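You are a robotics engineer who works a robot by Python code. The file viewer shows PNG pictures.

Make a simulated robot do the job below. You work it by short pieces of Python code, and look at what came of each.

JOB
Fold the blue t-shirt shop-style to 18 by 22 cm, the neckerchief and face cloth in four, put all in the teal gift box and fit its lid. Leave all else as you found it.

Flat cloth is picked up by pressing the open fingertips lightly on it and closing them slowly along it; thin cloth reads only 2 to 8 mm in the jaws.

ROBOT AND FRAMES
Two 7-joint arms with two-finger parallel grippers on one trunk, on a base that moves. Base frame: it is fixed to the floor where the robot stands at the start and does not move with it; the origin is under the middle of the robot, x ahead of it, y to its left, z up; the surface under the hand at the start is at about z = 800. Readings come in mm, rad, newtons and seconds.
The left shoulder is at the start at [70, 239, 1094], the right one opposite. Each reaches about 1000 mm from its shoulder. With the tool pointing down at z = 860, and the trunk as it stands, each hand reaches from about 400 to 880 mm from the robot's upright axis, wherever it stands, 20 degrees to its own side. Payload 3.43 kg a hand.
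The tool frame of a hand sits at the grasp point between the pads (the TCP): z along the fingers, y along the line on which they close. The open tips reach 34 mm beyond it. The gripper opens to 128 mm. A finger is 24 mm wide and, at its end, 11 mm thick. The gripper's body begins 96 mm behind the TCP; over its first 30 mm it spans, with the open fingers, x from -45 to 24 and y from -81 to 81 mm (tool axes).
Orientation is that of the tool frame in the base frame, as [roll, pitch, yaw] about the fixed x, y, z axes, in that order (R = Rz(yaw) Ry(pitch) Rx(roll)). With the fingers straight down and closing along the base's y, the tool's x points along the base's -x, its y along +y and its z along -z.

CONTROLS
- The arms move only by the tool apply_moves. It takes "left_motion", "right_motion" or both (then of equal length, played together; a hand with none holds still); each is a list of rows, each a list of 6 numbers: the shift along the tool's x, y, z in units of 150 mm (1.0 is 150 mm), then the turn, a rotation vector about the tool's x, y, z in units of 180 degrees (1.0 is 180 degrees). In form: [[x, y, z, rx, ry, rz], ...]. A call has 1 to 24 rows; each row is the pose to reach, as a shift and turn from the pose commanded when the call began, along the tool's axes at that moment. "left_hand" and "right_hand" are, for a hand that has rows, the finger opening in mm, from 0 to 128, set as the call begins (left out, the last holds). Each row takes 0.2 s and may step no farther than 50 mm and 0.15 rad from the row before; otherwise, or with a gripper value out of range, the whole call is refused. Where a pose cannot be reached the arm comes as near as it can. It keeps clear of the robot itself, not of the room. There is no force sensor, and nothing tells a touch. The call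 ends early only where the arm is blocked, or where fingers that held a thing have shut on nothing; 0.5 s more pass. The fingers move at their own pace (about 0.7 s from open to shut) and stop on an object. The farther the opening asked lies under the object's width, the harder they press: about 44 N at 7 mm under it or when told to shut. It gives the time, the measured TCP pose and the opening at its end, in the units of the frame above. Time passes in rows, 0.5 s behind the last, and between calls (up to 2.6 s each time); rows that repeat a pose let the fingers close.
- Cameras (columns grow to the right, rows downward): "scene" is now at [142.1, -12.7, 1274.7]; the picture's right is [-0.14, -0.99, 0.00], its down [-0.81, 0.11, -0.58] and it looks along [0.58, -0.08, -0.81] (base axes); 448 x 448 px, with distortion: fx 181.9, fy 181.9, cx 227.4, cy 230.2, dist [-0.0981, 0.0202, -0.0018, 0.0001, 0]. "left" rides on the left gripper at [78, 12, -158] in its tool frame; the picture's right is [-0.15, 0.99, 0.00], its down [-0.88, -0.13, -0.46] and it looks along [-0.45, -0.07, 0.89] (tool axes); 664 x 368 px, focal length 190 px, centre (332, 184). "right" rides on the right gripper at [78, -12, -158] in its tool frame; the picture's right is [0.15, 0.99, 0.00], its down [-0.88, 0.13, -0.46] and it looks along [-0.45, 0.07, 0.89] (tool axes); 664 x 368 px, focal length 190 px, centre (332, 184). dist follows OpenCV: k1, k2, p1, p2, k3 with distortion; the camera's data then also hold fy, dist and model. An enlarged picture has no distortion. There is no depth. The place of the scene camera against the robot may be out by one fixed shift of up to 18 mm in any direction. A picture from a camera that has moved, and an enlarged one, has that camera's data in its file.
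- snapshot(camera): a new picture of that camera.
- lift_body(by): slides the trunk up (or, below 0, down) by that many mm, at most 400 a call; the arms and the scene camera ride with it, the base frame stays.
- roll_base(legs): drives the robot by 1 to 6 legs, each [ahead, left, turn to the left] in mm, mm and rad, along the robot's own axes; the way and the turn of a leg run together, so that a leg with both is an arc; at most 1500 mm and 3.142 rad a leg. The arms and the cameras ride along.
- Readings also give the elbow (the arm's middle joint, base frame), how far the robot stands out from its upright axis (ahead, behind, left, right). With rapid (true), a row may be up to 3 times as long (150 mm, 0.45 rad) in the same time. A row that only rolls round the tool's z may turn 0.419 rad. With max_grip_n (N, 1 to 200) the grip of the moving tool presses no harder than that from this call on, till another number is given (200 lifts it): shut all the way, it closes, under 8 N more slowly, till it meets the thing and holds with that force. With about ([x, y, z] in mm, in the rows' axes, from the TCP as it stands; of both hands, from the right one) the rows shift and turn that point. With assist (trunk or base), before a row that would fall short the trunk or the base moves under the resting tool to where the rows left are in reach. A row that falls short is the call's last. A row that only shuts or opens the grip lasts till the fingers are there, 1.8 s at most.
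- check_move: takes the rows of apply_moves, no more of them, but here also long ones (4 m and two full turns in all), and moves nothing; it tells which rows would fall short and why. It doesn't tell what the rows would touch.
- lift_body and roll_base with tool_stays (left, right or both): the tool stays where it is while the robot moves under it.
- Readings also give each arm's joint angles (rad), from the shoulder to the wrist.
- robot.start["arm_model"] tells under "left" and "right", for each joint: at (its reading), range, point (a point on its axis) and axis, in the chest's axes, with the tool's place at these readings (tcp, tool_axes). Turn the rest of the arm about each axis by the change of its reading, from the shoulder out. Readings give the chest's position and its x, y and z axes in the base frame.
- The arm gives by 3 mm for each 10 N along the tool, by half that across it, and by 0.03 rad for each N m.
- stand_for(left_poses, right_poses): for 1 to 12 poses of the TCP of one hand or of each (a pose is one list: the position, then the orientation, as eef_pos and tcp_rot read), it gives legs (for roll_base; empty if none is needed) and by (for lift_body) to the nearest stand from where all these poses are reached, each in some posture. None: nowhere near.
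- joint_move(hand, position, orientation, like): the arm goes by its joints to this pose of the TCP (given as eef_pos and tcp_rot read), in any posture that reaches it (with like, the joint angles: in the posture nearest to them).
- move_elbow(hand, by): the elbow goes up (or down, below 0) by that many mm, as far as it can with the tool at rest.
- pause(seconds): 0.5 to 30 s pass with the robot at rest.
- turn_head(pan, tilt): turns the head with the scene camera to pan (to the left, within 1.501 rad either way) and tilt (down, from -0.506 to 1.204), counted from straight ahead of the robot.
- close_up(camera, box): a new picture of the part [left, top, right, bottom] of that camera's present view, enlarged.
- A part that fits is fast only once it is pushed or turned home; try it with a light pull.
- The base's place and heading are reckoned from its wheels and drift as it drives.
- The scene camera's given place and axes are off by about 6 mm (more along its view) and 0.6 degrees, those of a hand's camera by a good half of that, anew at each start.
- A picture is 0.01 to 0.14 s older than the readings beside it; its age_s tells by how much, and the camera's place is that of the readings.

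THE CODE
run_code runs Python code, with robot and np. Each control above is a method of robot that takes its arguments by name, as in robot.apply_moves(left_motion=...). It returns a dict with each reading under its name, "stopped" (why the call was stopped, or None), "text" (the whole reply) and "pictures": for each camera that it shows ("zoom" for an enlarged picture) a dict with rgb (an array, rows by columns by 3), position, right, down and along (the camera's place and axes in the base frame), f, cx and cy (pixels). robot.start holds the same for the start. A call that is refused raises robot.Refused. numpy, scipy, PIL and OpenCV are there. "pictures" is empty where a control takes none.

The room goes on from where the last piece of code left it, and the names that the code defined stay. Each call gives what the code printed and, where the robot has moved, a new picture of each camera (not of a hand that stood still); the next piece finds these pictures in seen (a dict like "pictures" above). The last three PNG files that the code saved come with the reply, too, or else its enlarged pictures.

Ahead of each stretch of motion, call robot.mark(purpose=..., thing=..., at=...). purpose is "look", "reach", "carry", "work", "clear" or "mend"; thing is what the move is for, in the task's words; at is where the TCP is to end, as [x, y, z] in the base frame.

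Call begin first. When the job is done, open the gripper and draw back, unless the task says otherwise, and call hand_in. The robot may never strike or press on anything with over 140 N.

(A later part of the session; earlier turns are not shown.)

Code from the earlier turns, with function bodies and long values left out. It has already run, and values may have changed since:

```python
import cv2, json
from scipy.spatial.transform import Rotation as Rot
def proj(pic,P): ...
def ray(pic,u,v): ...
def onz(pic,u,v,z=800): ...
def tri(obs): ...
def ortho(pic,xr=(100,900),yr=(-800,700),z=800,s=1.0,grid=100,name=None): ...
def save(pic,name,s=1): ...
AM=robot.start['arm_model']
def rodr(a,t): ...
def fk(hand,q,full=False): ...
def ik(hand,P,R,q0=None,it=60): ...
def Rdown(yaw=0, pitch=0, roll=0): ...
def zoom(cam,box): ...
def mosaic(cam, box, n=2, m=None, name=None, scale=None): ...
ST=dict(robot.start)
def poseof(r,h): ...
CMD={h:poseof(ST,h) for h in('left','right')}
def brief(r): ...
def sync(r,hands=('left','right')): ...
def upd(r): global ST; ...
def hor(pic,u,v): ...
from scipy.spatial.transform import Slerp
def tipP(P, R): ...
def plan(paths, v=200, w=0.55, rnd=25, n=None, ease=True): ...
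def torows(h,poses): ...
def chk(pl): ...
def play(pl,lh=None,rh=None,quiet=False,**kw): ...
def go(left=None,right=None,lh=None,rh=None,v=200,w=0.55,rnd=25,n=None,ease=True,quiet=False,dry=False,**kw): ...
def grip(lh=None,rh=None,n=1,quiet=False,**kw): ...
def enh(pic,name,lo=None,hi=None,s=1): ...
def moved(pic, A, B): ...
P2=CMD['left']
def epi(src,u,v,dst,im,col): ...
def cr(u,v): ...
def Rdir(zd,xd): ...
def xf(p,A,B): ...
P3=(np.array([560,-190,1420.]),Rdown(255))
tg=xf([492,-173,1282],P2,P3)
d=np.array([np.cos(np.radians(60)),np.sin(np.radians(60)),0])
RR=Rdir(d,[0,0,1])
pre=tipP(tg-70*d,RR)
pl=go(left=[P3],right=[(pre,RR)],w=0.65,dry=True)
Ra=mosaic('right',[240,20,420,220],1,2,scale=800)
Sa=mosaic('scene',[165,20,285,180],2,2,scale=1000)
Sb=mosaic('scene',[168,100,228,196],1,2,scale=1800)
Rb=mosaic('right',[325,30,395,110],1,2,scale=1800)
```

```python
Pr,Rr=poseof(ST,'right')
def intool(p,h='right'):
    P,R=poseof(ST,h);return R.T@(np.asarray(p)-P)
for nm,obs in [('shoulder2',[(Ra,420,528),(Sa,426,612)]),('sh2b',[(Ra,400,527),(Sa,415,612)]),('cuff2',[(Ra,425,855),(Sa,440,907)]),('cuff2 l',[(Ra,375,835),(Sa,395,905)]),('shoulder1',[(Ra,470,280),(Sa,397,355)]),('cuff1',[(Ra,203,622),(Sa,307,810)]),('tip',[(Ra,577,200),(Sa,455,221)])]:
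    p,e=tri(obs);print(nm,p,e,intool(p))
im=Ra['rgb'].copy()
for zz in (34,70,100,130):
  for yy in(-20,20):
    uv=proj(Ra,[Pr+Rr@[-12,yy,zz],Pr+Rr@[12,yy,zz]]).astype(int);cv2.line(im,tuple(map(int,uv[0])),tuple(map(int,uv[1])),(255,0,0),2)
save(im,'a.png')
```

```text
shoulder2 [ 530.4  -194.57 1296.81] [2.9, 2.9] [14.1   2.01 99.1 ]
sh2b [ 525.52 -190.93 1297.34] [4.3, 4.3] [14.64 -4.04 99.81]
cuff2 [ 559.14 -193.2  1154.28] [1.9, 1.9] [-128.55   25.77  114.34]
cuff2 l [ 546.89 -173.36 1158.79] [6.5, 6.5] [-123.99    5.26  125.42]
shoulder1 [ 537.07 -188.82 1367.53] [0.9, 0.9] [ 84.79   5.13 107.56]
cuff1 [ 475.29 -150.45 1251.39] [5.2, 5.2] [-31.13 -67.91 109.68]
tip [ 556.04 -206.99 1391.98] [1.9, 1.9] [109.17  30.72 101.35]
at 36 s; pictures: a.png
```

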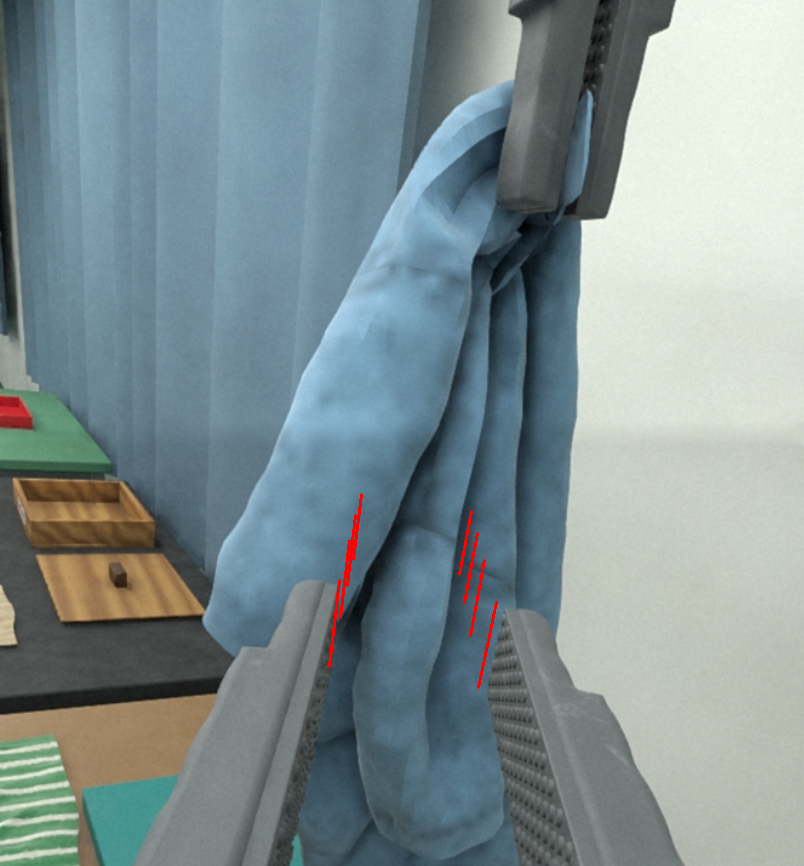

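```python
tp=CMD['right'][0]+RR@[-3,4,88]
robot.mark(purpose='reach',thing='blue t-shirt',at=list(tp))
r=go(right=[(tp,RR)],rh=35,v=110)
Ra=mosaic('right',[270,70,400,220],1,2,scale=900);enh(Ra,'a.png')
Sa=mosaic('scene',[175,70,255,170],1,2,scale=1200);enh(Sa,'b.png')
```

```text
t=37.3 stop=None base=[-17.5, -215.2, 0.003] chest=[-15.7, -218.0, 1293.5]
 left: [ 558.1 -189.9 1421. ] w=4.1 err=[-1.9  0.1  1. ] [ 0. -0. -0.] elbow=[309.0, 45.1, 1635.0] q=[2.536, 0.113, -2.204, 1.272, -0.546, 1.557, 2.126]
 right: [ 526.  -204.4 1280.4] w=35.1 err=[-1.4 -0.3  1.4] [ 0. -0. -0.] elbow=[369.0, -721.0, 1404.0] q=[1.951, 0.733, -2.084, 2.374, -0.555, -0.632, -0.902]
at 38 s; pictures: scene, right, a.png, b.png
```

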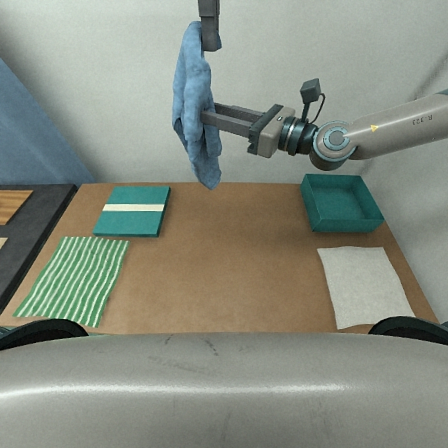

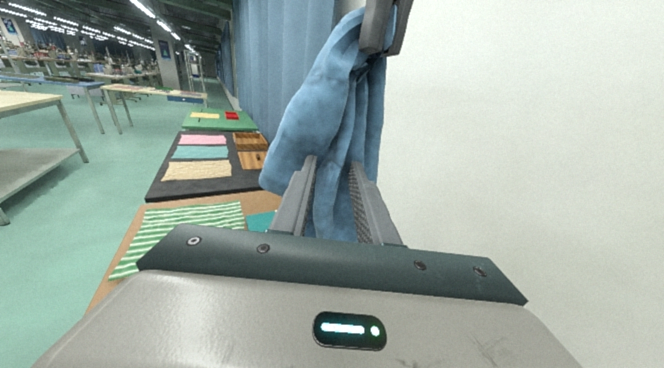

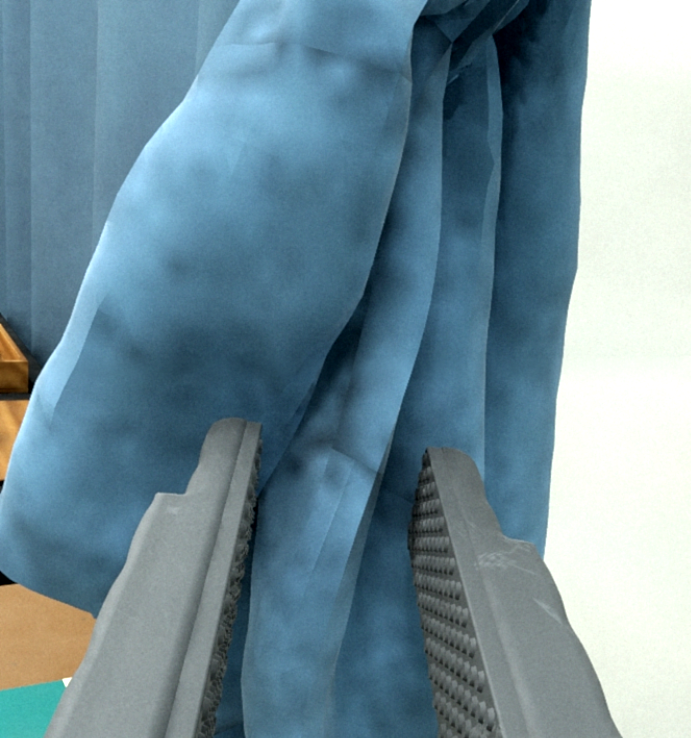

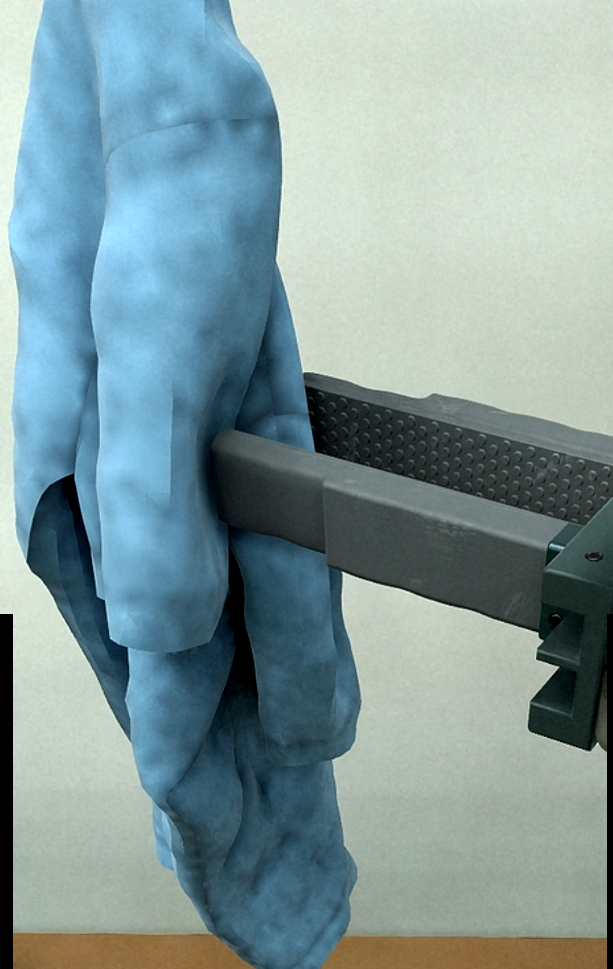

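```python
robot.mark(purpose='work',thing='blue t-shirt',at=list(CMD['right'][0]+RR@[2,-1,6]))
r=go(right=[(CMD['right'][0]+RR@[2,-1,6],RR)],n=1,quiet=True)
r=grip(rh=0)
Ra=mosaic('right',[270,70,400,220],1,2,scale=800);enh(Ra,'a.png')
```

```text
t=39.4 stop=None base=[-17.5, -215.2, 0.003] chest=[-15.7, -218.2, 1293.5]
 left: [ 558.2 -190.  1421. ] w=4.1 err=[-1.8  0.   1. ] [ 0. -0. -0.] elbow=[309.0, 45.1, 1635.0] q=[2.536, 0.113, -2.204, 1.272, -0.546, 1.557, 2.126]
 right: [ 528.5 -198.3 1281.8] w=2.2 err=[-1.   0.1  0.8] [ 0. -0. -0.] elbow=[374.0, -715.0, 1406.0] q=[1.95, 0.714, -2.079, 2.365, -0.543, -0.639, -0.902]
at 40 s; pictures: scene, right, a.png
```

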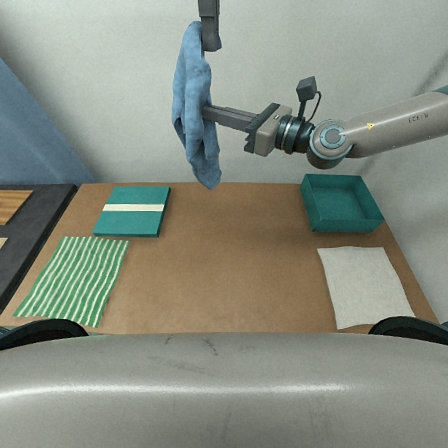

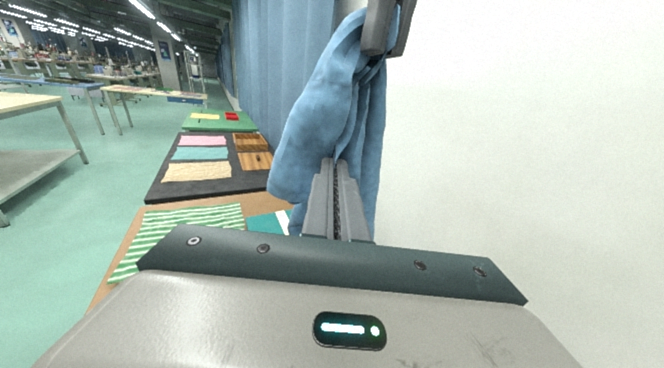

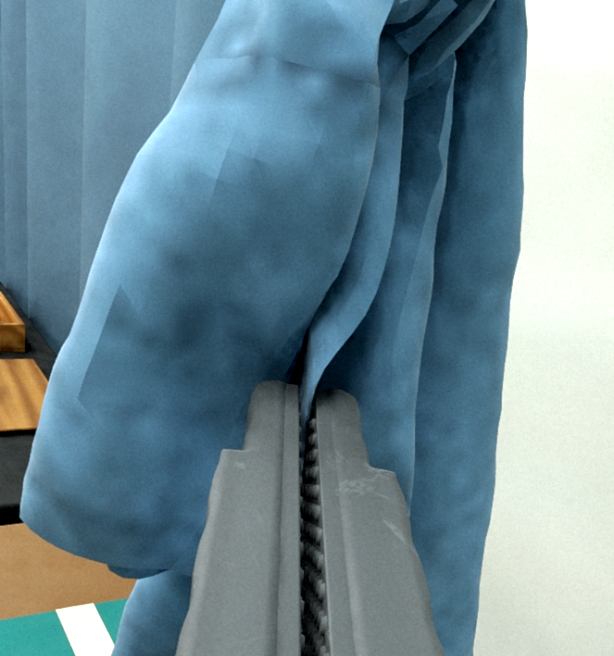

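```python
def mix(Ra_,Rb_,t):return Slerp([0,1],Rot.from_matrix([Ra_,Rb_]))(t).as_matrix()
RL=Rdir([np.cos(np.radians(-70)),np.sin(np.radians(-70)),0],[0,0,1])
Lw=[([560,-160,1445],Rdown(240)),([530,-50,1400],Rdown(165)@Rot.from_euler('y',-15,degrees=True).as_matrix()),([484,-90,1215],RL)]
Rw=[([528,-208,1285],RR),([535,-290,1350],mix(RR,Rdown(-90),0.5)),([540,-300,1420],Rdown(-90))]
print(Lw[1][1][:,2])
pl=go(left=Lw,right=Rw,w=0.66,rnd=50,dry=True)
```

```text
[-0.25  0.07 -0.97]
29 rows every row is in reach
at 42 s; pictures: scene
```

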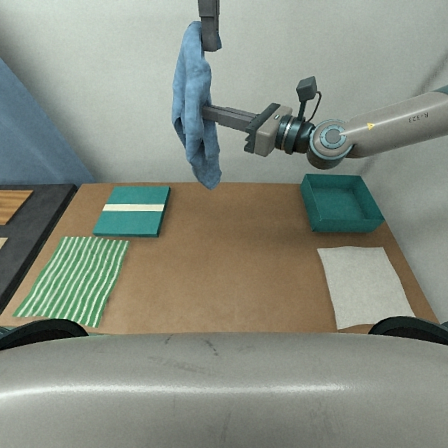

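```python
def Ry(a):return Rot.from_euler('y',a,degrees=True).as_matrix()
def Rx(a):return Rot.from_euler('x',a,degrees=True).as_matrix()
def Rz(a):return Rot.from_euler('z',a,degrees=True).as_matrix()
Lw[1]=([530,-50,1400],Rdown(170)@Ry(25))
pl=go(left=Lw,right=Rw,w=0.69,rnd=50,dry=True)
robot.mark(purpose='reach',thing='blue t-shirt',at=[484,-90,1215])
grip(lh=45,quiet=True)
r=play(pl)
Sa=mosaic('scene',[215,15,315,225],2,3,scale=900);enh(Sa,'a.png')
La=mosaic('left',[250,0,420,230],1,2,scale=800);enh(La,'b.png')
```

```text
24 rows every row is in reach
t=52.3 stop=None base=[-17.4, -215.2, 0.003] chest=[-16.4, -215.7, 1293.1]
 left: [ 482.6  -90.5 1216.1] w=45.1 err=[-1.4 -0.5  1.1] [ 0.  0. -0.] elbow=[222.0, 415.0, 1266.0] q=[1.428, 1.225, -1.653, 2.325, -2.491, -0.168, 0.724]
 right: [ 538.2 -300.3 1421.2] w=2.2 err=[-1.8 -0.3  1.2] [ 0.  0. -0.] elbow=[296.0, -543.0, 1634.1] q=[2.559, 0.267, -2.166, 1.421, -0.618, 1.564, -0.719]
at 54 s; pictures: scene, right, left, a.png, b.png
```

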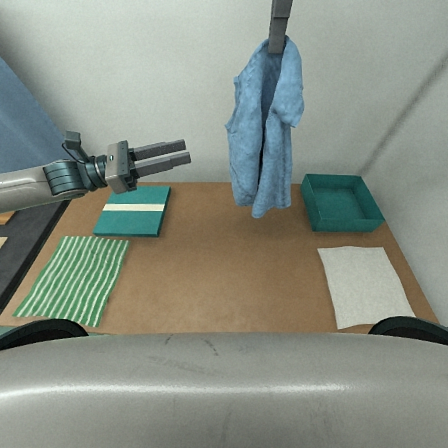

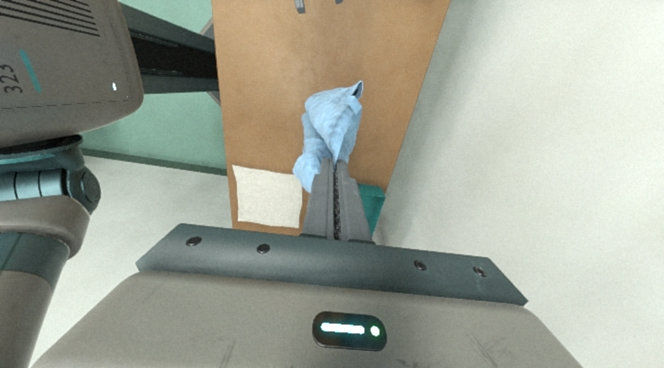

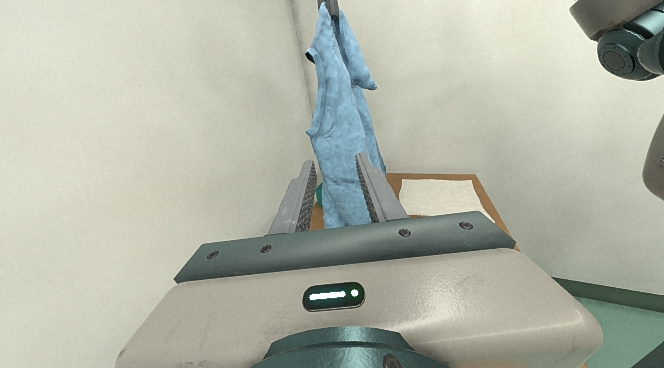

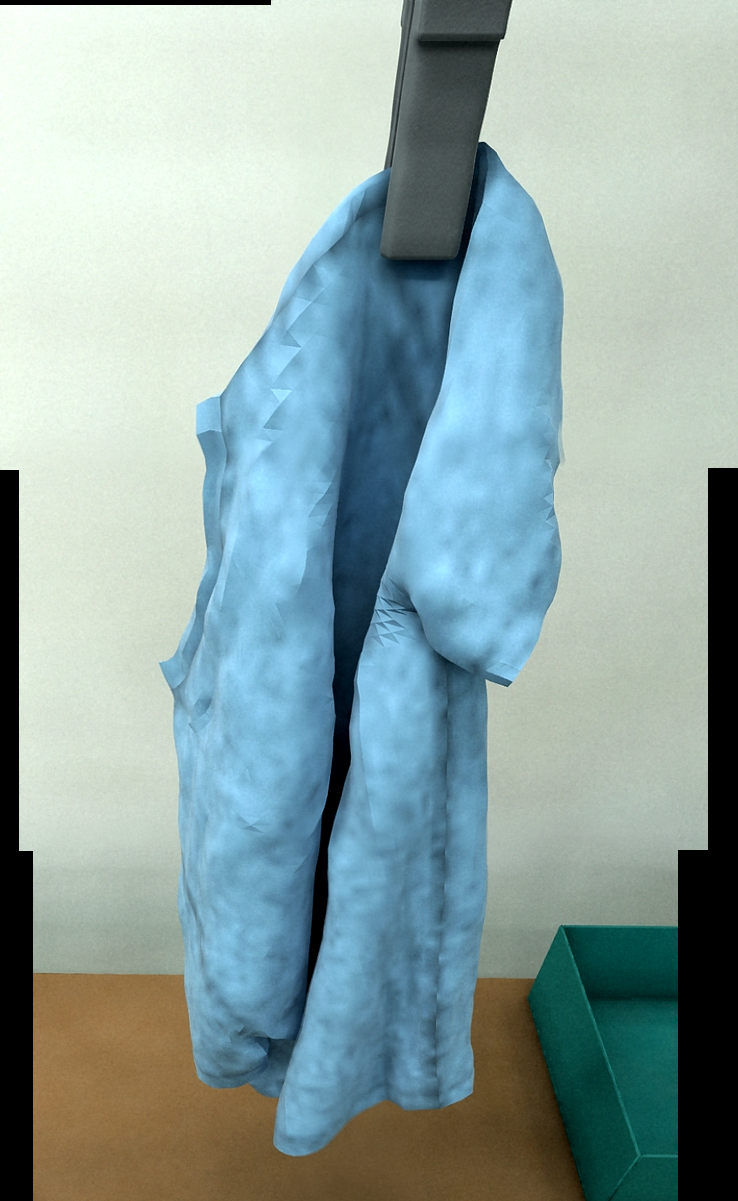

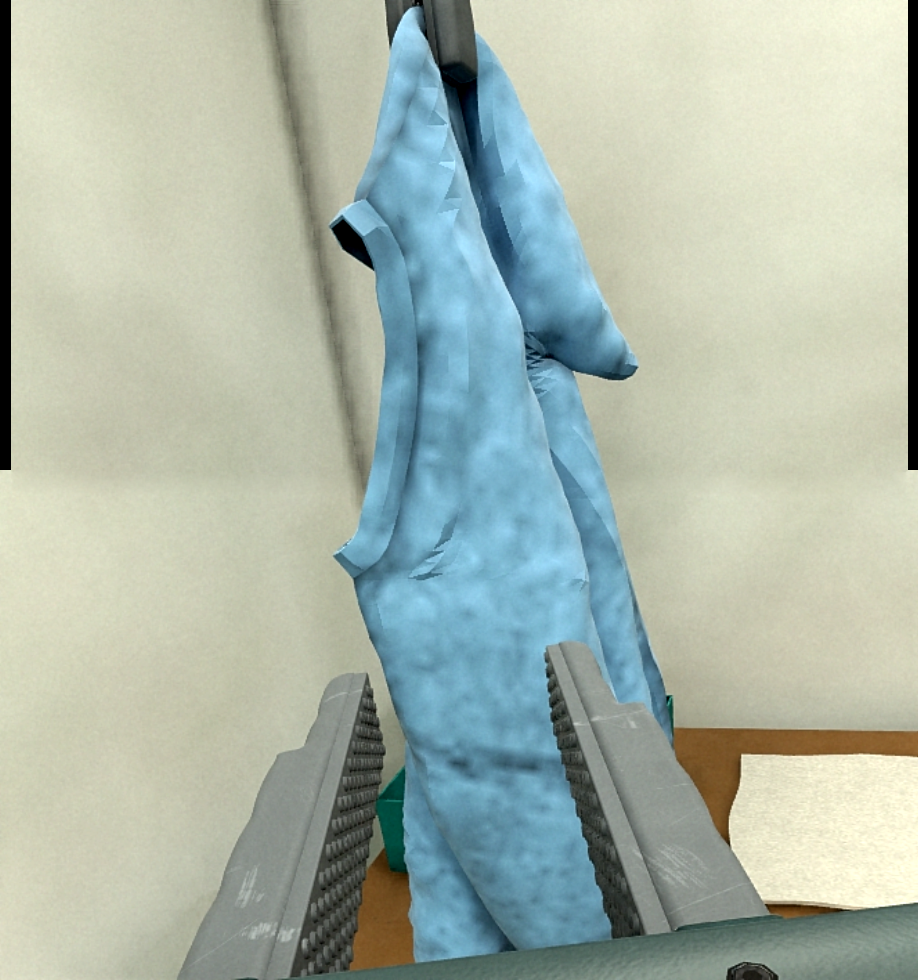

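```python
Ra=mosaic('right',[285,70,375,200],1,2,scale=1000);enh(Ra,'a.png')
Sb=mosaic('scene',[218,115,275,215],1,2,scale=1500);enh(Sb,'b.png')
for nm,obs in [('collar top',[(La,331,222),(Sa,197,404)]),('collar low',[(La,334,555),(Sa,159,663)]),('wrinkle',[(La,430,570),(Sa,200,712)]),('wr2',[(La,580,582),(Sa,255,826)]),('cuff2',[(La,636,372),(Sa,512,686)])]:
    p,e=tri(obs);print(nm,p,e)
```

```text
collar top [ 555.93 -229.19 1344.47] [3.8, 3.8]
collar low [ 572.34 -213.88 1242.17] [4.9, 4.9]
wrinkle [ 543.88 -233.05 1231.55] [7.1, 7.1]
wr2 [ 489.55 -257.83 1213.28] [3.0, 3.0]
cuff2 [ 478.17 -351.88 1281.85] [3.1, 3.1]
at 55 s; pictures: a.png, b.png
```

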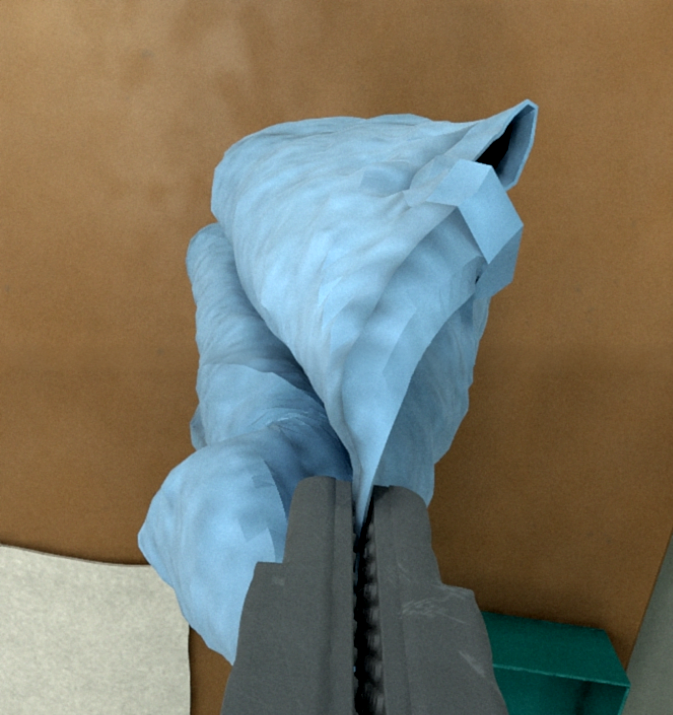

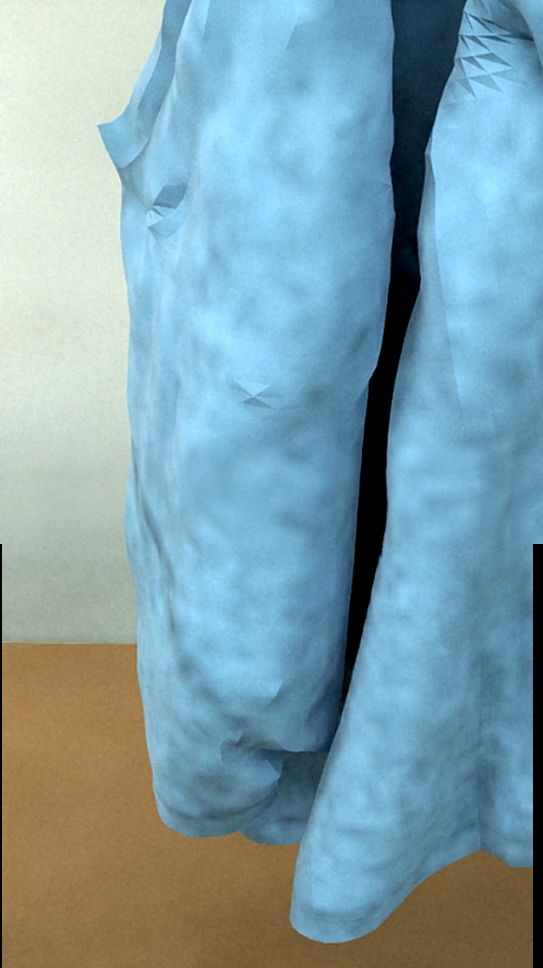

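```python
robot.mark(purpose='reach',thing='blue t-shirt',at=[496,-148,1160])
r=go(left=[([496,-148,1160],RL)],right=[([600,-265,1420],Rdown(0))],w=0.6)
robot.pause(seconds=0.5)
Sa=mosaic('scene',[200,60,290,215],2,2,scale=1100);enh(Sa,'a.png')
La=mosaic('left',[260,0,410,230],1,2,scale=800);enh(La,'b.png')
Ra=mosaic('right',[270,70,400,200],1,2,scale=900);enh(Ra,'c.png')
```

```text
t=58.4 stop=None base=[-17.4, -215.2, 0.003] chest=[-15.9, -215.6, 1294.2]
 left: [ 494.6 -148.9 1161.1] w=45.1 err=[-1.4 -0.9  1.1] [-0. -0. -0.] elbow=[264.0, 376.0, 1180.0] q=[1.052, 1.04, -1.36, 2.281, -2.447, -0.017, 0.522]
 right: [ 598.2 -265.7 1420.9] w=2.2 err=[-1.8 -0.7  0.9] [-0.  0. -0.] elbow=[375.0, -510.0, 1570.0] q=[2.293, 0.199, -1.836, 1.14, -0.888, 1.78, -2.222]
at 61 s; pictures: scene, right, left, a.png, b.png, c.png
```

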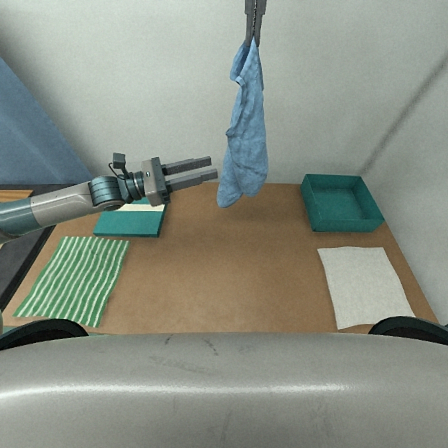

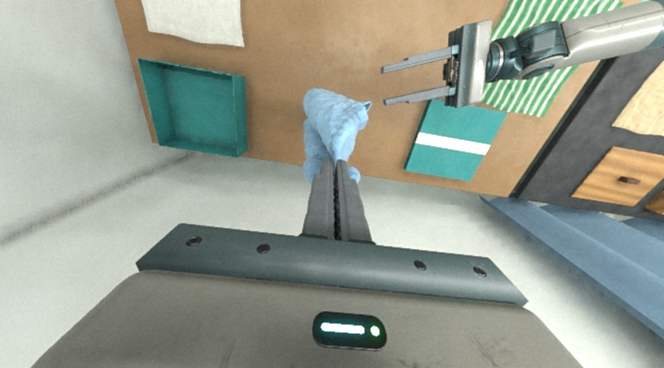

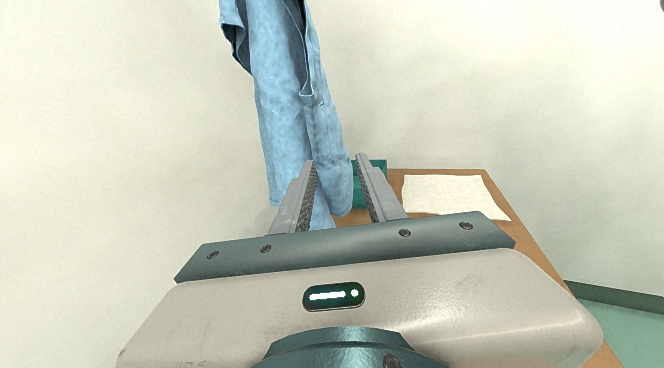

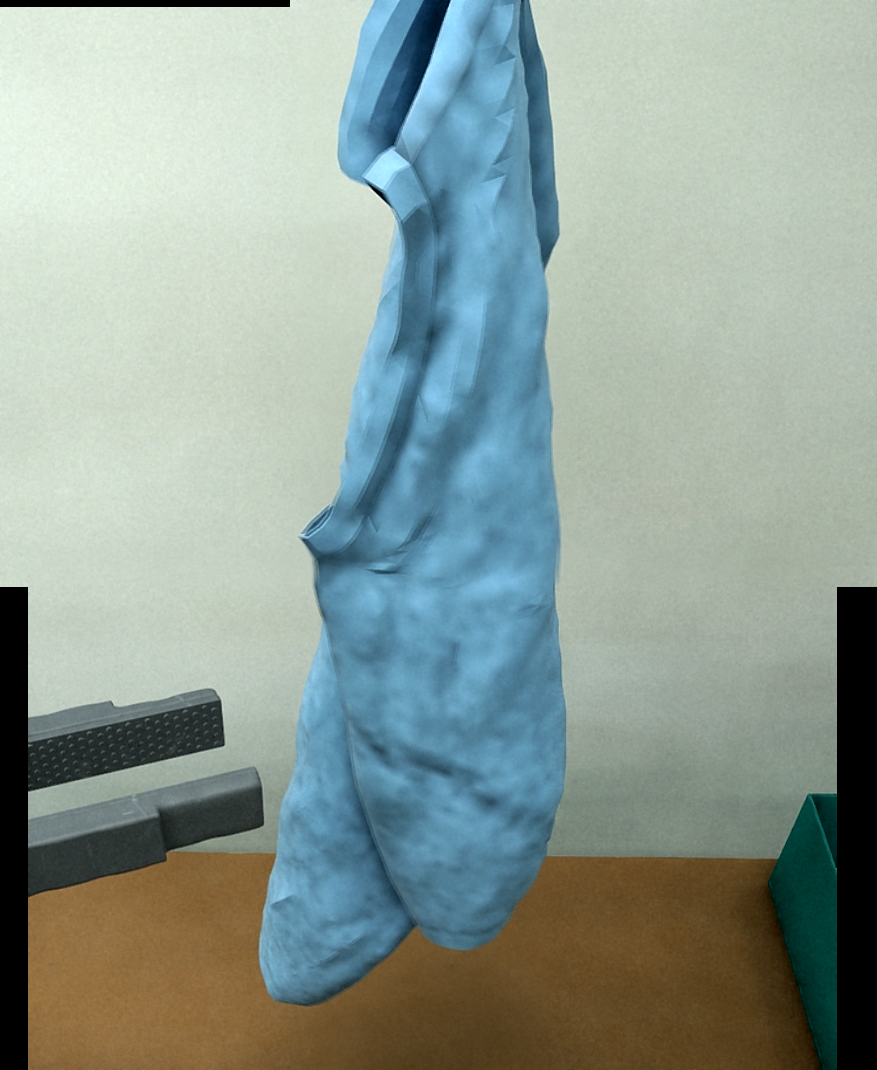

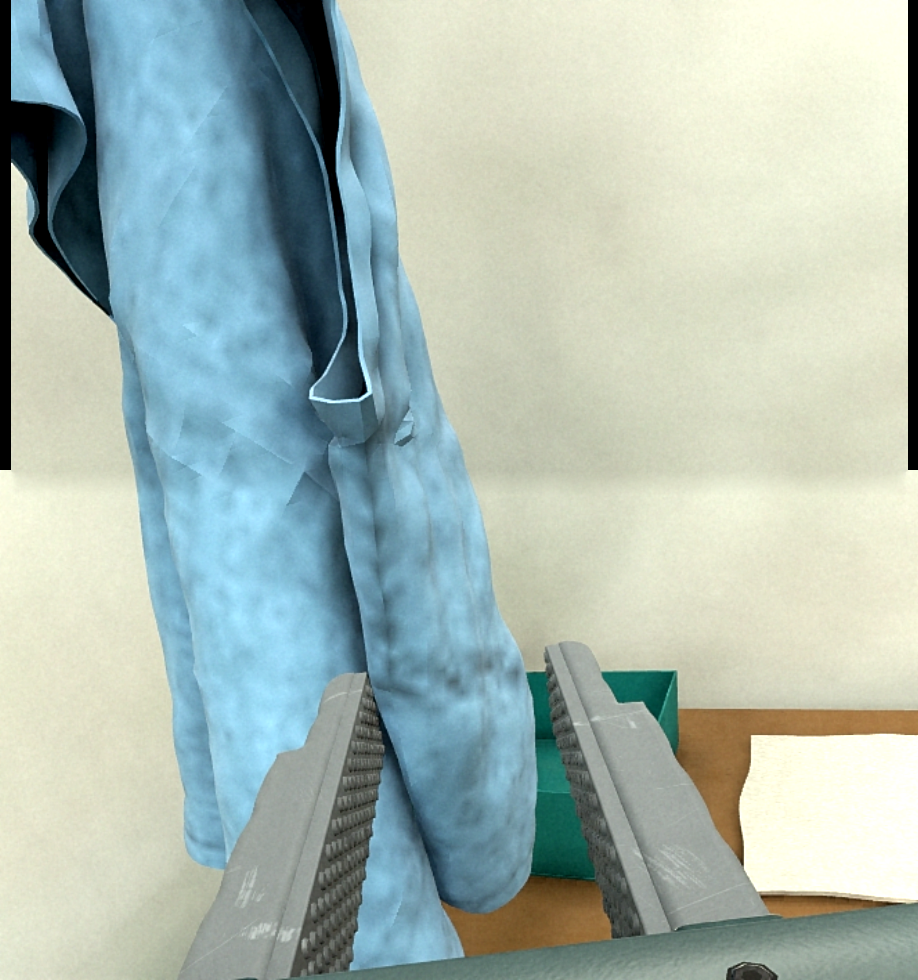

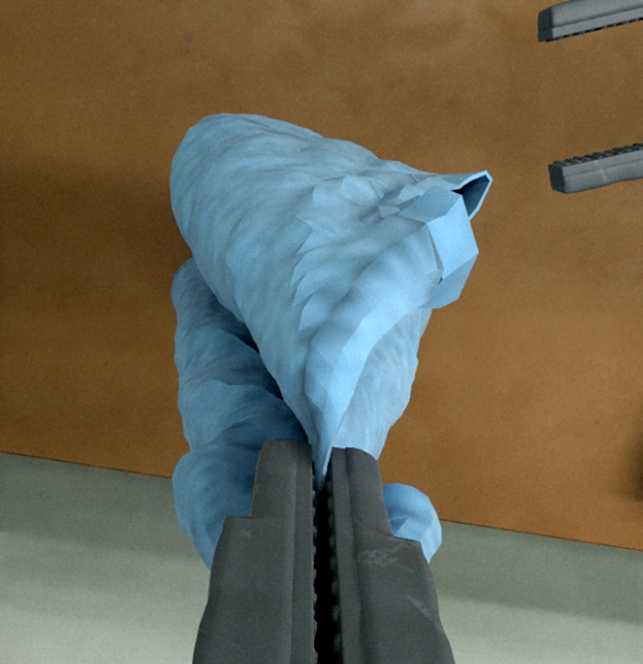

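```python
for nm,obs in [('collar low',[(La,360,400),(Sa,301,539),(Ra,490,178)]),('neck pt',[(La,350,445),(Sa,316,558)]),('sh1',[(La,380,665),(Sa,352,735)]),('armhole',[(La,458,682),(Sa,450,772)]),('armhole2',[(La,490,660),(Sa,490,800)]),('cuff top',[(La,445,903),(Sa,420,935)]),('wr',[(La,403,432),(Sa,380,568)])]:
    p,e=tri(obs);print(nm,p,e,intool(p,'left'))
```

```text
collar low [ 533.32 -209.7  1238.46] [5.1, 5.4, 1.4] [ 77.35 -15.73  70.36]
neck pt [ 539.68 -213.6  1227.84] [4.6, 4.6] [ 66.73 -20.38  76.19]
sh1 [ 546.51 -228.81 1152.06] [4.0, 4.0] [ -9.06 -21.62  92.81]
armhole [ 541.4  -275.18 1130.46] [0.2, 0.2] [-30.66  -1.04 134.66]
armhole2 [ 531.04 -293.77 1128.76] [4.3, 4.3] [-32.37  15.03 148.62]
cuff top [ 557.54 -272.55 1016.56] [8.6, 8.6] [-144.56  -17.1   137.66]
wr [ 534.11 -238.34 1227.4 ] [4.3, 4.3] [66.28 -6.73 97.56]
at 61 s; pictures: none, as the robot has not moved
```

```python
RL2=Rdir([0,-1,0],[0,0,1])
robot.mark(purpose='reach',thing='blue t-shirt',at=[548,-219,1142])
r=go(left=[(tipP([547,-205,1143],RL2),RL2),(tipP([548,-253,1142],RL2),RL2)],lh=38,v=110,rnd=10)
La=mosaic('left',[270,70,400,220],1,2,scale=800);enh(La,'a.png')
Sa=mosaic('scene',[200,130,280,210],1,1);enh(Sa,'b.png',s=1.3)
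```

```text
t=63.6 stop=None base=[-17.4, -215.2, 0.003] chest=[-15.1, -216.0, 1293.1]
 left: [ 546.1 -219.4 1142.8] w=38.5 err=[-1.9 -0.4  0.8] [-0.  0. -0.] elbow=[389.0, 285.0, 1281.0] q=[1.574, 0.724, -1.995, 1.861, -2.532, -0.572, 0.75]
 right: [ 598.4 -266.  1420.7] w=2.2 err=[-1.6 -1.   0.7] [-0.  0. -0.] elbow=[374.0, -509.9, 1569.0] q=[2.295, 0.199, -1.836, 1.138, -0.887, 1.782, -2.222]
at 64 s; pictures: scene, left, a.png, b.png
```

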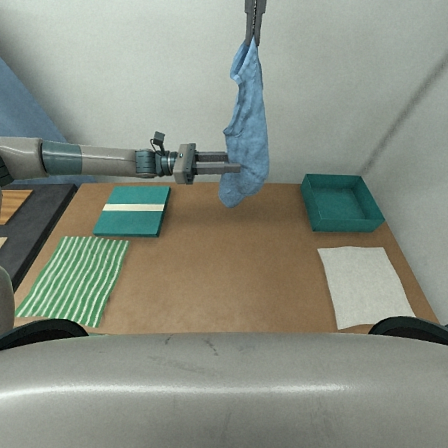

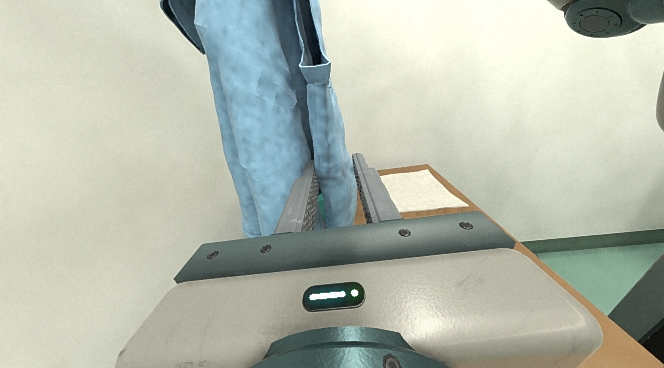

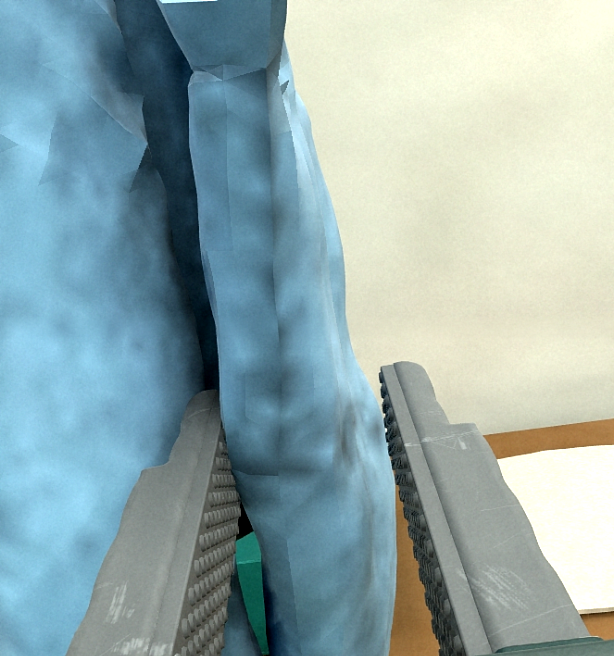

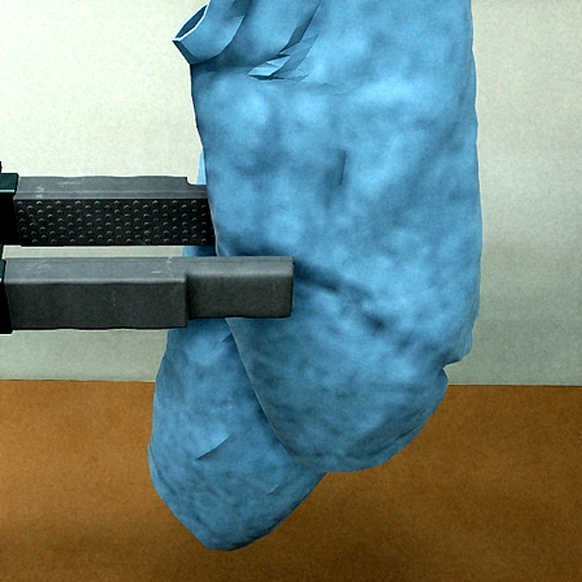

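```python
robot.mark(purpose='work',thing='blue t-shirt',at=[560,-125,1330])
r=grip(lh=0)
RLf=Rdown(90)@Ry(18);RRf=Rdown(-90)@Ry(18)
tl0=CMD['left'][0]+34*CMD['left'][1][:,2];tr0=CMD['right'][0]+34*CMD['right'][1][:,2]
print(tl0,tr0,np.linalg.norm(tl0-tr0))
Lw=[];Rw=[]
for t in (1/3,2/3,1):
    tr=tr0+(np.array([560,-385,1300])-tr0)*t
    a=np.radians(3+87*t);dx=(tl0-tr0)[0]*(1-t)
    tl=tr+np.array([dx,250*np.sin(a),-250*np.cos(a)])
    Ra_=mix(RL2,RLf,t);Rb_=mix(Rdown(0),RRf,t)
    Lw.append((tipP(tl,Ra_),Ra_));Rw.append((tipP(tr,Rb_),Rb_))
pl=go(left=Lw,right=Rw,w=0.55,v=150,dry=True)
r=play(pl)
Sa=mosaic('scene',[150,50,350,250],2,2,scale=800);enh(Sa,'a.png')
```

```text
t=64.8 stop=None base=[-17.4, -215.2, 0.003] chest=[-15.1, -216.0, 1293.1]
 left: [ 546.7 -219.3 1142.9] w=2.6 err=[-1.3 -0.3  0.9] [-0.01 -0.   -0.  ] elbow=[389.0, 285.0, 1281.0] q=[1.573, 0.724, -1.995, 1.859, -2.534, -0.574, 0.745]
 right: [ 598.4 -265.9 1420.8] w=2.2 err=[-1.6 -0.9  0.8] [-0.  0. -0.] elbow=[374.0, -509.9, 1569.0] q=[2.295, 0.199, -1.836, 1.138, -0.887, 1.782, -2.222]
[ 548. -253. 1142.] [ 600. -265. 1386.] 249.76789225198664
17 rows left hand would fall short: row 8, 9, 10, 11, 12, 13, 14, 15, 16, 17 (row 8: joint 3, 5 at its end (1 is at the shoulder); short by 3.0 mm and 0.017 rad; another posture of the arm reaches the last pose; with assist the robot looks for a place from which the rows are in reach)
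!! time_s: 67.3
left_eef_pos: [552.6, -127.3, 1189.6]
left_tcp_rot: [3.135, -0.988, -1.564]
left_gripper_width: 2.6
left_joint angles: [2.278, 0.632, -2.56, 1.909, -2.859, -0.593, 1.314]
left_elbow: [337.0, 262.0, 1504.0]
left hand out of reach, approached as far as the arm can: row 8 (row 8: joint 3, 5 at its end (1 is at the shoulder); short by 3.0 mm and 0.017 rad)
right_eef_pos: [581.4, -328.1, 1378.7]
right_tcp_rot: [3.081, -0.15, 2.4]
right_gripper_width: 2.2
right_joint angles: [2.325, 0.41, -1.963, 1.374, -0.752, 1.599, -1.529]
right_elbow: [354.0, -599.0, 1562.0]
left joints allow a turn about the tool's z of: [4.189, -1.571]
right joints allow a turn about the tool's z of: [4.887, -1.571]
trunk travel left (down, up): [-774.0, 166.0]
robot x, y, heading: [-17.4, -215.2, 0.003]
stands out: [680.0, 300.0, 570.0, 470.0]
chest position: [-15.0, -216.1, 1293.6]
chest axes: [[1.0, 0.0016, -0.0045], [-0.0016, 1.0, -0.0008], [0.0045, 0.0008, 1.0]]
head pan, tilt: [0.0, 0.998]
t=67.3 stop=None base=[-17.4, -215.2, 0.003] chest=[-15.0, -216.1, 1293.6]
 left: [ 552.6 -127.3 1189.6] w=2.6 err=[  -7.4   -2.8 -142.7] [-0.67  0.    0.  ] elbow=[337.0, 262.0, 1504.0] q=[2.278, 0.632, -2.56, 1.909, -2.859, -0.593, 1.314]
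 right: [ 581.4 -328.1 1378.7] w=2.2 err=[21.4 67.4 46.4] [-0.13 -0.12  0.81] elbow=[354.0, -599.0, 1562.0] q=[2.325, 0.41, -1.963, 1.374, -0.752, 1.599, -1.529]
Traceback (most recent call last):
  File "code34", line 15, in <module>
    r=play(pl)
  File "code10", line 56, in play
    print('!!',r['text']);brief(r);raise RuntimeError('stopped or short')
                                   ^^^^^^^^^^^^^^^^^^^^^^^^^^^^^^^^^^^^^^
RuntimeError: stopped or short
at 67 s; pictures: scene, right, left
```

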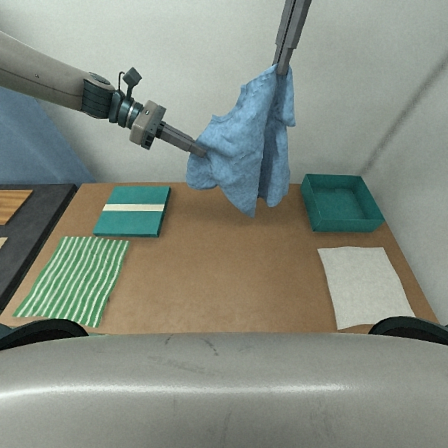

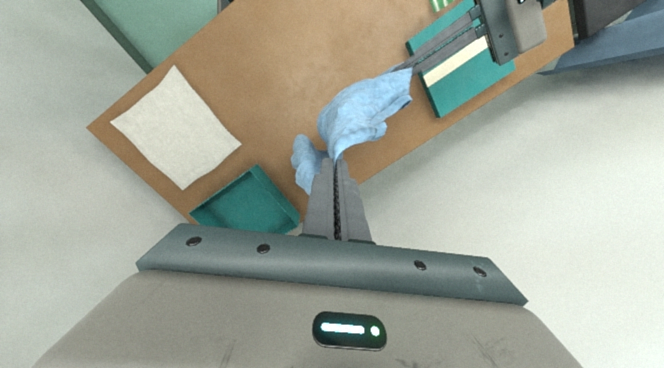

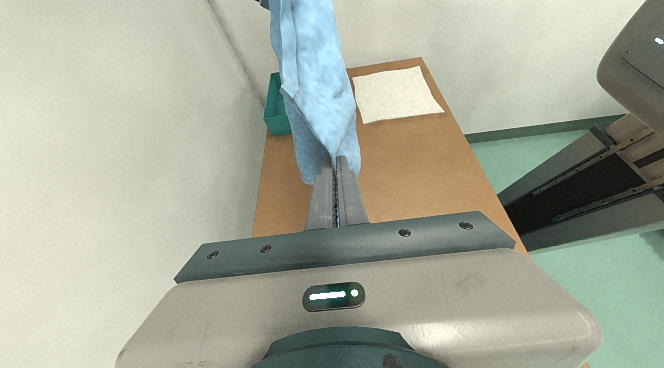

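```python
sync(ST)
def chestT():
    return np.array(ST['chest position'],float),np.array(ST['chest axes'],float).T
def fkw(h,q,full=False):
    c,A=chestT();o=fk(h,q,True)
    return (A@o[0]+c,A@o[1],o[2]@A.T+c) if full else (A@o[0]+c,A@o[1])
def ikw(h,P,R,q0=None):
    c,A=chestT();return ik(h,A.T@(np.asarray(P)-c),A.T@R,q0)
def tipof(h):
    P,R=poseof(ST,h);return P+34*R[:,2]
q0=np.array(ST['left_joint angles']);print(fkw('left',q0)[0],ST['left_eef_pos'])
tr=tipof('right');print(tr,tipof('left'))
for tl,lean in [([570,-90,1290],25),([570,-100,1240],40),([560,-130,1200],56),([570,-80,1340],18)]:
    R=Rdown(90)@Ry(lean)
    q1,e=ikw('left',tipP(tl,R),R,[2.0,0.6,-1.9,1.8,-0.6,1.0,-0.6])
    print(tl,lean,q1,round(e,4))
    for t in np.linspace(0,1,6):
        P,Rr_=fkw('left',q0+(q1-q0)*t);tp=P+34*Rr_[:,2];cam=P+Rr_@[78,12,-158]
        print('   ',tp.round(),round(np.linalg.norm(tp-tr)),Rr_[:,2],Rr_[:,0])
```

```text
[ 548.18 -127.25 1193.03] [552.6, -127.3, 1189.6]
[ 579.05 -323.16 1345.14] [ 552.57 -155.69 1170.89]
[570, -90, 1290] 25 [ 2.24  0.67 -1.94  1.64 -0.78  1.28 -0.72] 0.0
    [ 548. -156. 1174.] 241 [ 0.   -0.84 -0.55] [-0.   -0.55  0.84]
    [ 675. -165. 1250.] 208 [ 0.43 -0.81 -0.41] [-0.11 -0.49  0.86]
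    [ 753. -122. 1287.] 272 [ 0.68 -0.6  -0.43] [-0.03 -0.61  0.79]
    [ 758.  -79. 1280.] 309 [ 0.68 -0.4  -0.61] [ 0.15 -0.74  0.65]
    [ 689.  -72. 1265.] 286 [ 0.43 -0.35 -0.83] [ 0.21 -0.85  0.47]
    [ 570.  -90. 1290.] 240 [ 0.   -0.42 -0.91] [-0.   -0.91  0.42]
[570, -100, 1240] 40 [ 2.07  0.81 -1.89  1.75 -0.74  1.05 -0.82] 0.001
    [ 548. -156. 1174.] 241 [ 0.   -0.84 -0.55] [-0.   -0.55  0.84]
    [ 657. -168. 1238.] 204 [ 0.37 -0.84 -0.39] [-0.1  -0.45  0.89]
    [ 727. -131. 1258.] 258 [ 0.61 -0.68 -0.4 ] [-0.04 -0.53  0.85]
    [ 734.  -92. 1238.] 298 [ 0.62 -0.54 -0.57] [ 0.11 -0.66  0.75]
    [ 675.  -84. 1217.] 287 [ 0.39 -0.54 -0.75] [ 0.16 -0.76  0.63]
    [ 570. -100. 1240.] 247 [ 0.   -0.64 -0.77] [ 0.   -0.77  0.64]
[560, -130, 1200] 56 [ 1.84  0.91 -1.79  1.85 -0.65  0.81 -0.98] 0.0
    [ 548. -156. 1174.] 241 [ 0.   -0.84 -0.55] [-0.   -0.55  0.84]
    [ 637. -177. 1225.] 198 [ 0.31 -0.88 -0.36] [-0.09 -0.41  0.91]
    [ 698. -151. 1230.] 239 [ 0.53 -0.77 -0.36] [-0.05 -0.45  0.89]
    [ 704. -122. 1199.] 278 [ 0.54 -0.68 -0.5 ] [ 0.07 -0.55  0.83]
    [ 650. -118. 1174.] 277 [ 0.34 -0.71 -0.62] [ 0.11 -0.62  0.77]
    [ 560. -130. 1200.] 242 [ 0.   -0.83 -0.56] [-0.   -0.56  0.83]
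[570, -80, 1340] 18 [ 2.32  0.59 -1.93  1.52 -0.77  1.45 -0.72] 0.0001
    [ 548. -156. 1174.] 241 [ 0.   -0.84 -0.55] [-0.   -0.55  0.84]
    [ 693. -162. 1262.] 214 [ 0.47 -0.78 -0.41] [-0.12 -0.52  0.85]
    [ 776. -111. 1312.] 292 [ 0.74 -0.53 -0.42] [-0.02 -0.65  0.76]
    [ 777.  -63. 1316.] 328 [ 0.73 -0.3  -0.62] [ 0.2  -0.78  0.6 ]
    [ 700.  -57. 1308.] 295 [ 0.45 -0.24 -0.86] [ 0.26 -0.89  0.38]
    [ 570.  -80. 1340.] 243 [-0.   -0.31 -0.95] [-0.   -0.95  0.31]
at 67 s; pictures: none, as the robot has not moved
```

```python
from scipy.optimize import minimize
lo,hi=np.array(AM['left']['range']).T
Rt=Rdown(90)@Ry(45)
def pathinfo(q1):
    out=[]
    for t in np.linspace(0,1,11):
        P,Rr_=fkw('left',q0+(q1-q0)*t);out.append((P+34*Rr_[:,2],Rr_))
    return out
def cost(q1):
    o=pathinfo(q1);ds=np.array([np.linalg.norm(p-tr) for p,_ in o])
    L=sum(np.linalg.norm(o[i+1][0]-o[i][0]) for i in range(10))
    return (np.maximum(ds-243,0)**2).sum()*0.2+(np.maximum(195-ds,0)**2).sum()*0.05+np.linalg.norm(o[-1][0]-[575,-115,1240])**2*0.005+Rot.from_matrix(o[-1][1]@Rt.T).magnitude()**2*150+L*0.15+max(0.25-q1[5],0)**2*3000
res=minimize(cost,np.array([2.0,0.8,-1.9,1.85,-0.6,0.3,-0.9]),bounds=list(zip(lo+.1,hi-.1)),method='SLSQP')
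q1=res.x;print(q1)
for p,R in pathinfo(q1):print(p.round(),round(np.linalg.norm(p-tr)),R[:,2],R[:,0])
```

```text
[ 2.29  0.82 -2.22  2.02 -0.79  0.52 -0.74]
[ 548. -156. 1174.] 241 [ 0.   -0.84 -0.55] [-0.   -0.55  0.84]
[ 582. -169. 1206.] 207 [ 0.14 -0.88 -0.46] [-0.05 -0.47  0.88]
[ 614. -171. 1232.] 193 [ 0.27 -0.88 -0.4 ] [-0.09 -0.43  0.9 ]
[ 641. -165. 1249.] 195 [ 0.39 -0.85 -0.36] [-0.1  -0.43  0.9 ]
[ 661. -153. 1257.] 208 [ 0.48 -0.8  -0.37] [-0.1  -0.46  0.88]
[ 672. -140. 1257.] 224 [ 0.53 -0.75 -0.4 ] [-0.07 -0.51  0.86]
[ 673. -128. 1251.] 236 [ 0.55 -0.7  -0.45] [-0.03 -0.56  0.83]
[ 662. -120. 1241.] 243 [ 0.53 -0.67 -0.52] [ 0.01 -0.61  0.79]
[ 640. -117. 1232.] 243 [ 0.47 -0.66 -0.59] [ 0.03 -0.65  0.76]
[ 608. -119. 1227.] 237 [ 0.37 -0.67 -0.64] [ 0.03 -0.68  0.73]
[ 568. -127. 1229.] 229 [ 0.24 -0.7  -0.67] [-0.   -0.69  0.72]
at 67 s; pictures: none, as the robot has not moved
```

```python
def eul(R):return [float(x) for x in Rot.from_matrix(R).as_euler('xyz')]
P1_,R1_=fkw('left',q1)
robot.mark(purpose='mend',thing='blue t-shirt',at=[float(x) for x in P1_])
r=robot.joint_move(hand='left',position=[float(x) for x in P1_],orientation=eul(R1_),like=[float(x) for x in q1]);upd(r);sync(r);brief(r)
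def go(left=None,right=None,lh=None,rh=None,v=200,w=0.55,rnd=25,n=None,ease=True,quiet=False,dry=False,**kw):
    paths={h:p for h,p in(('left',left),('right',right)) if p is not None}
    pl=plan(paths,v,w,rnd,n,ease);t=chk(pl)
    if dry:
        print(len(next(iter(pl.values()))),'rows',t);return pl
    if 'every row is in reach' not in t: raise RuntimeError(t)
    return play(pl,lh,rh,quiet,**kw)
pl=go(left=[Lw[-1]],right=[Rw[-1]],v=130,dry=True)
print([round(np.linalg.norm(a[0]+34*a[1][:,2]-b[0]-34*b[1][:,2])) for a,b in zip(pl['left'],pl['right'])])
```

```text
Traceback (most recent call last):
  File "code37", line 5, in <module>
    r=robot.joint_move(hand='left',position=[float(x) for x in P1_],orientation=eul(R1_),like=[float(x) for x in q1]);upd(r);sync(r);brief(r)
Refused: it found no way there; nothing moved
at 68 s; pictures: scene
```

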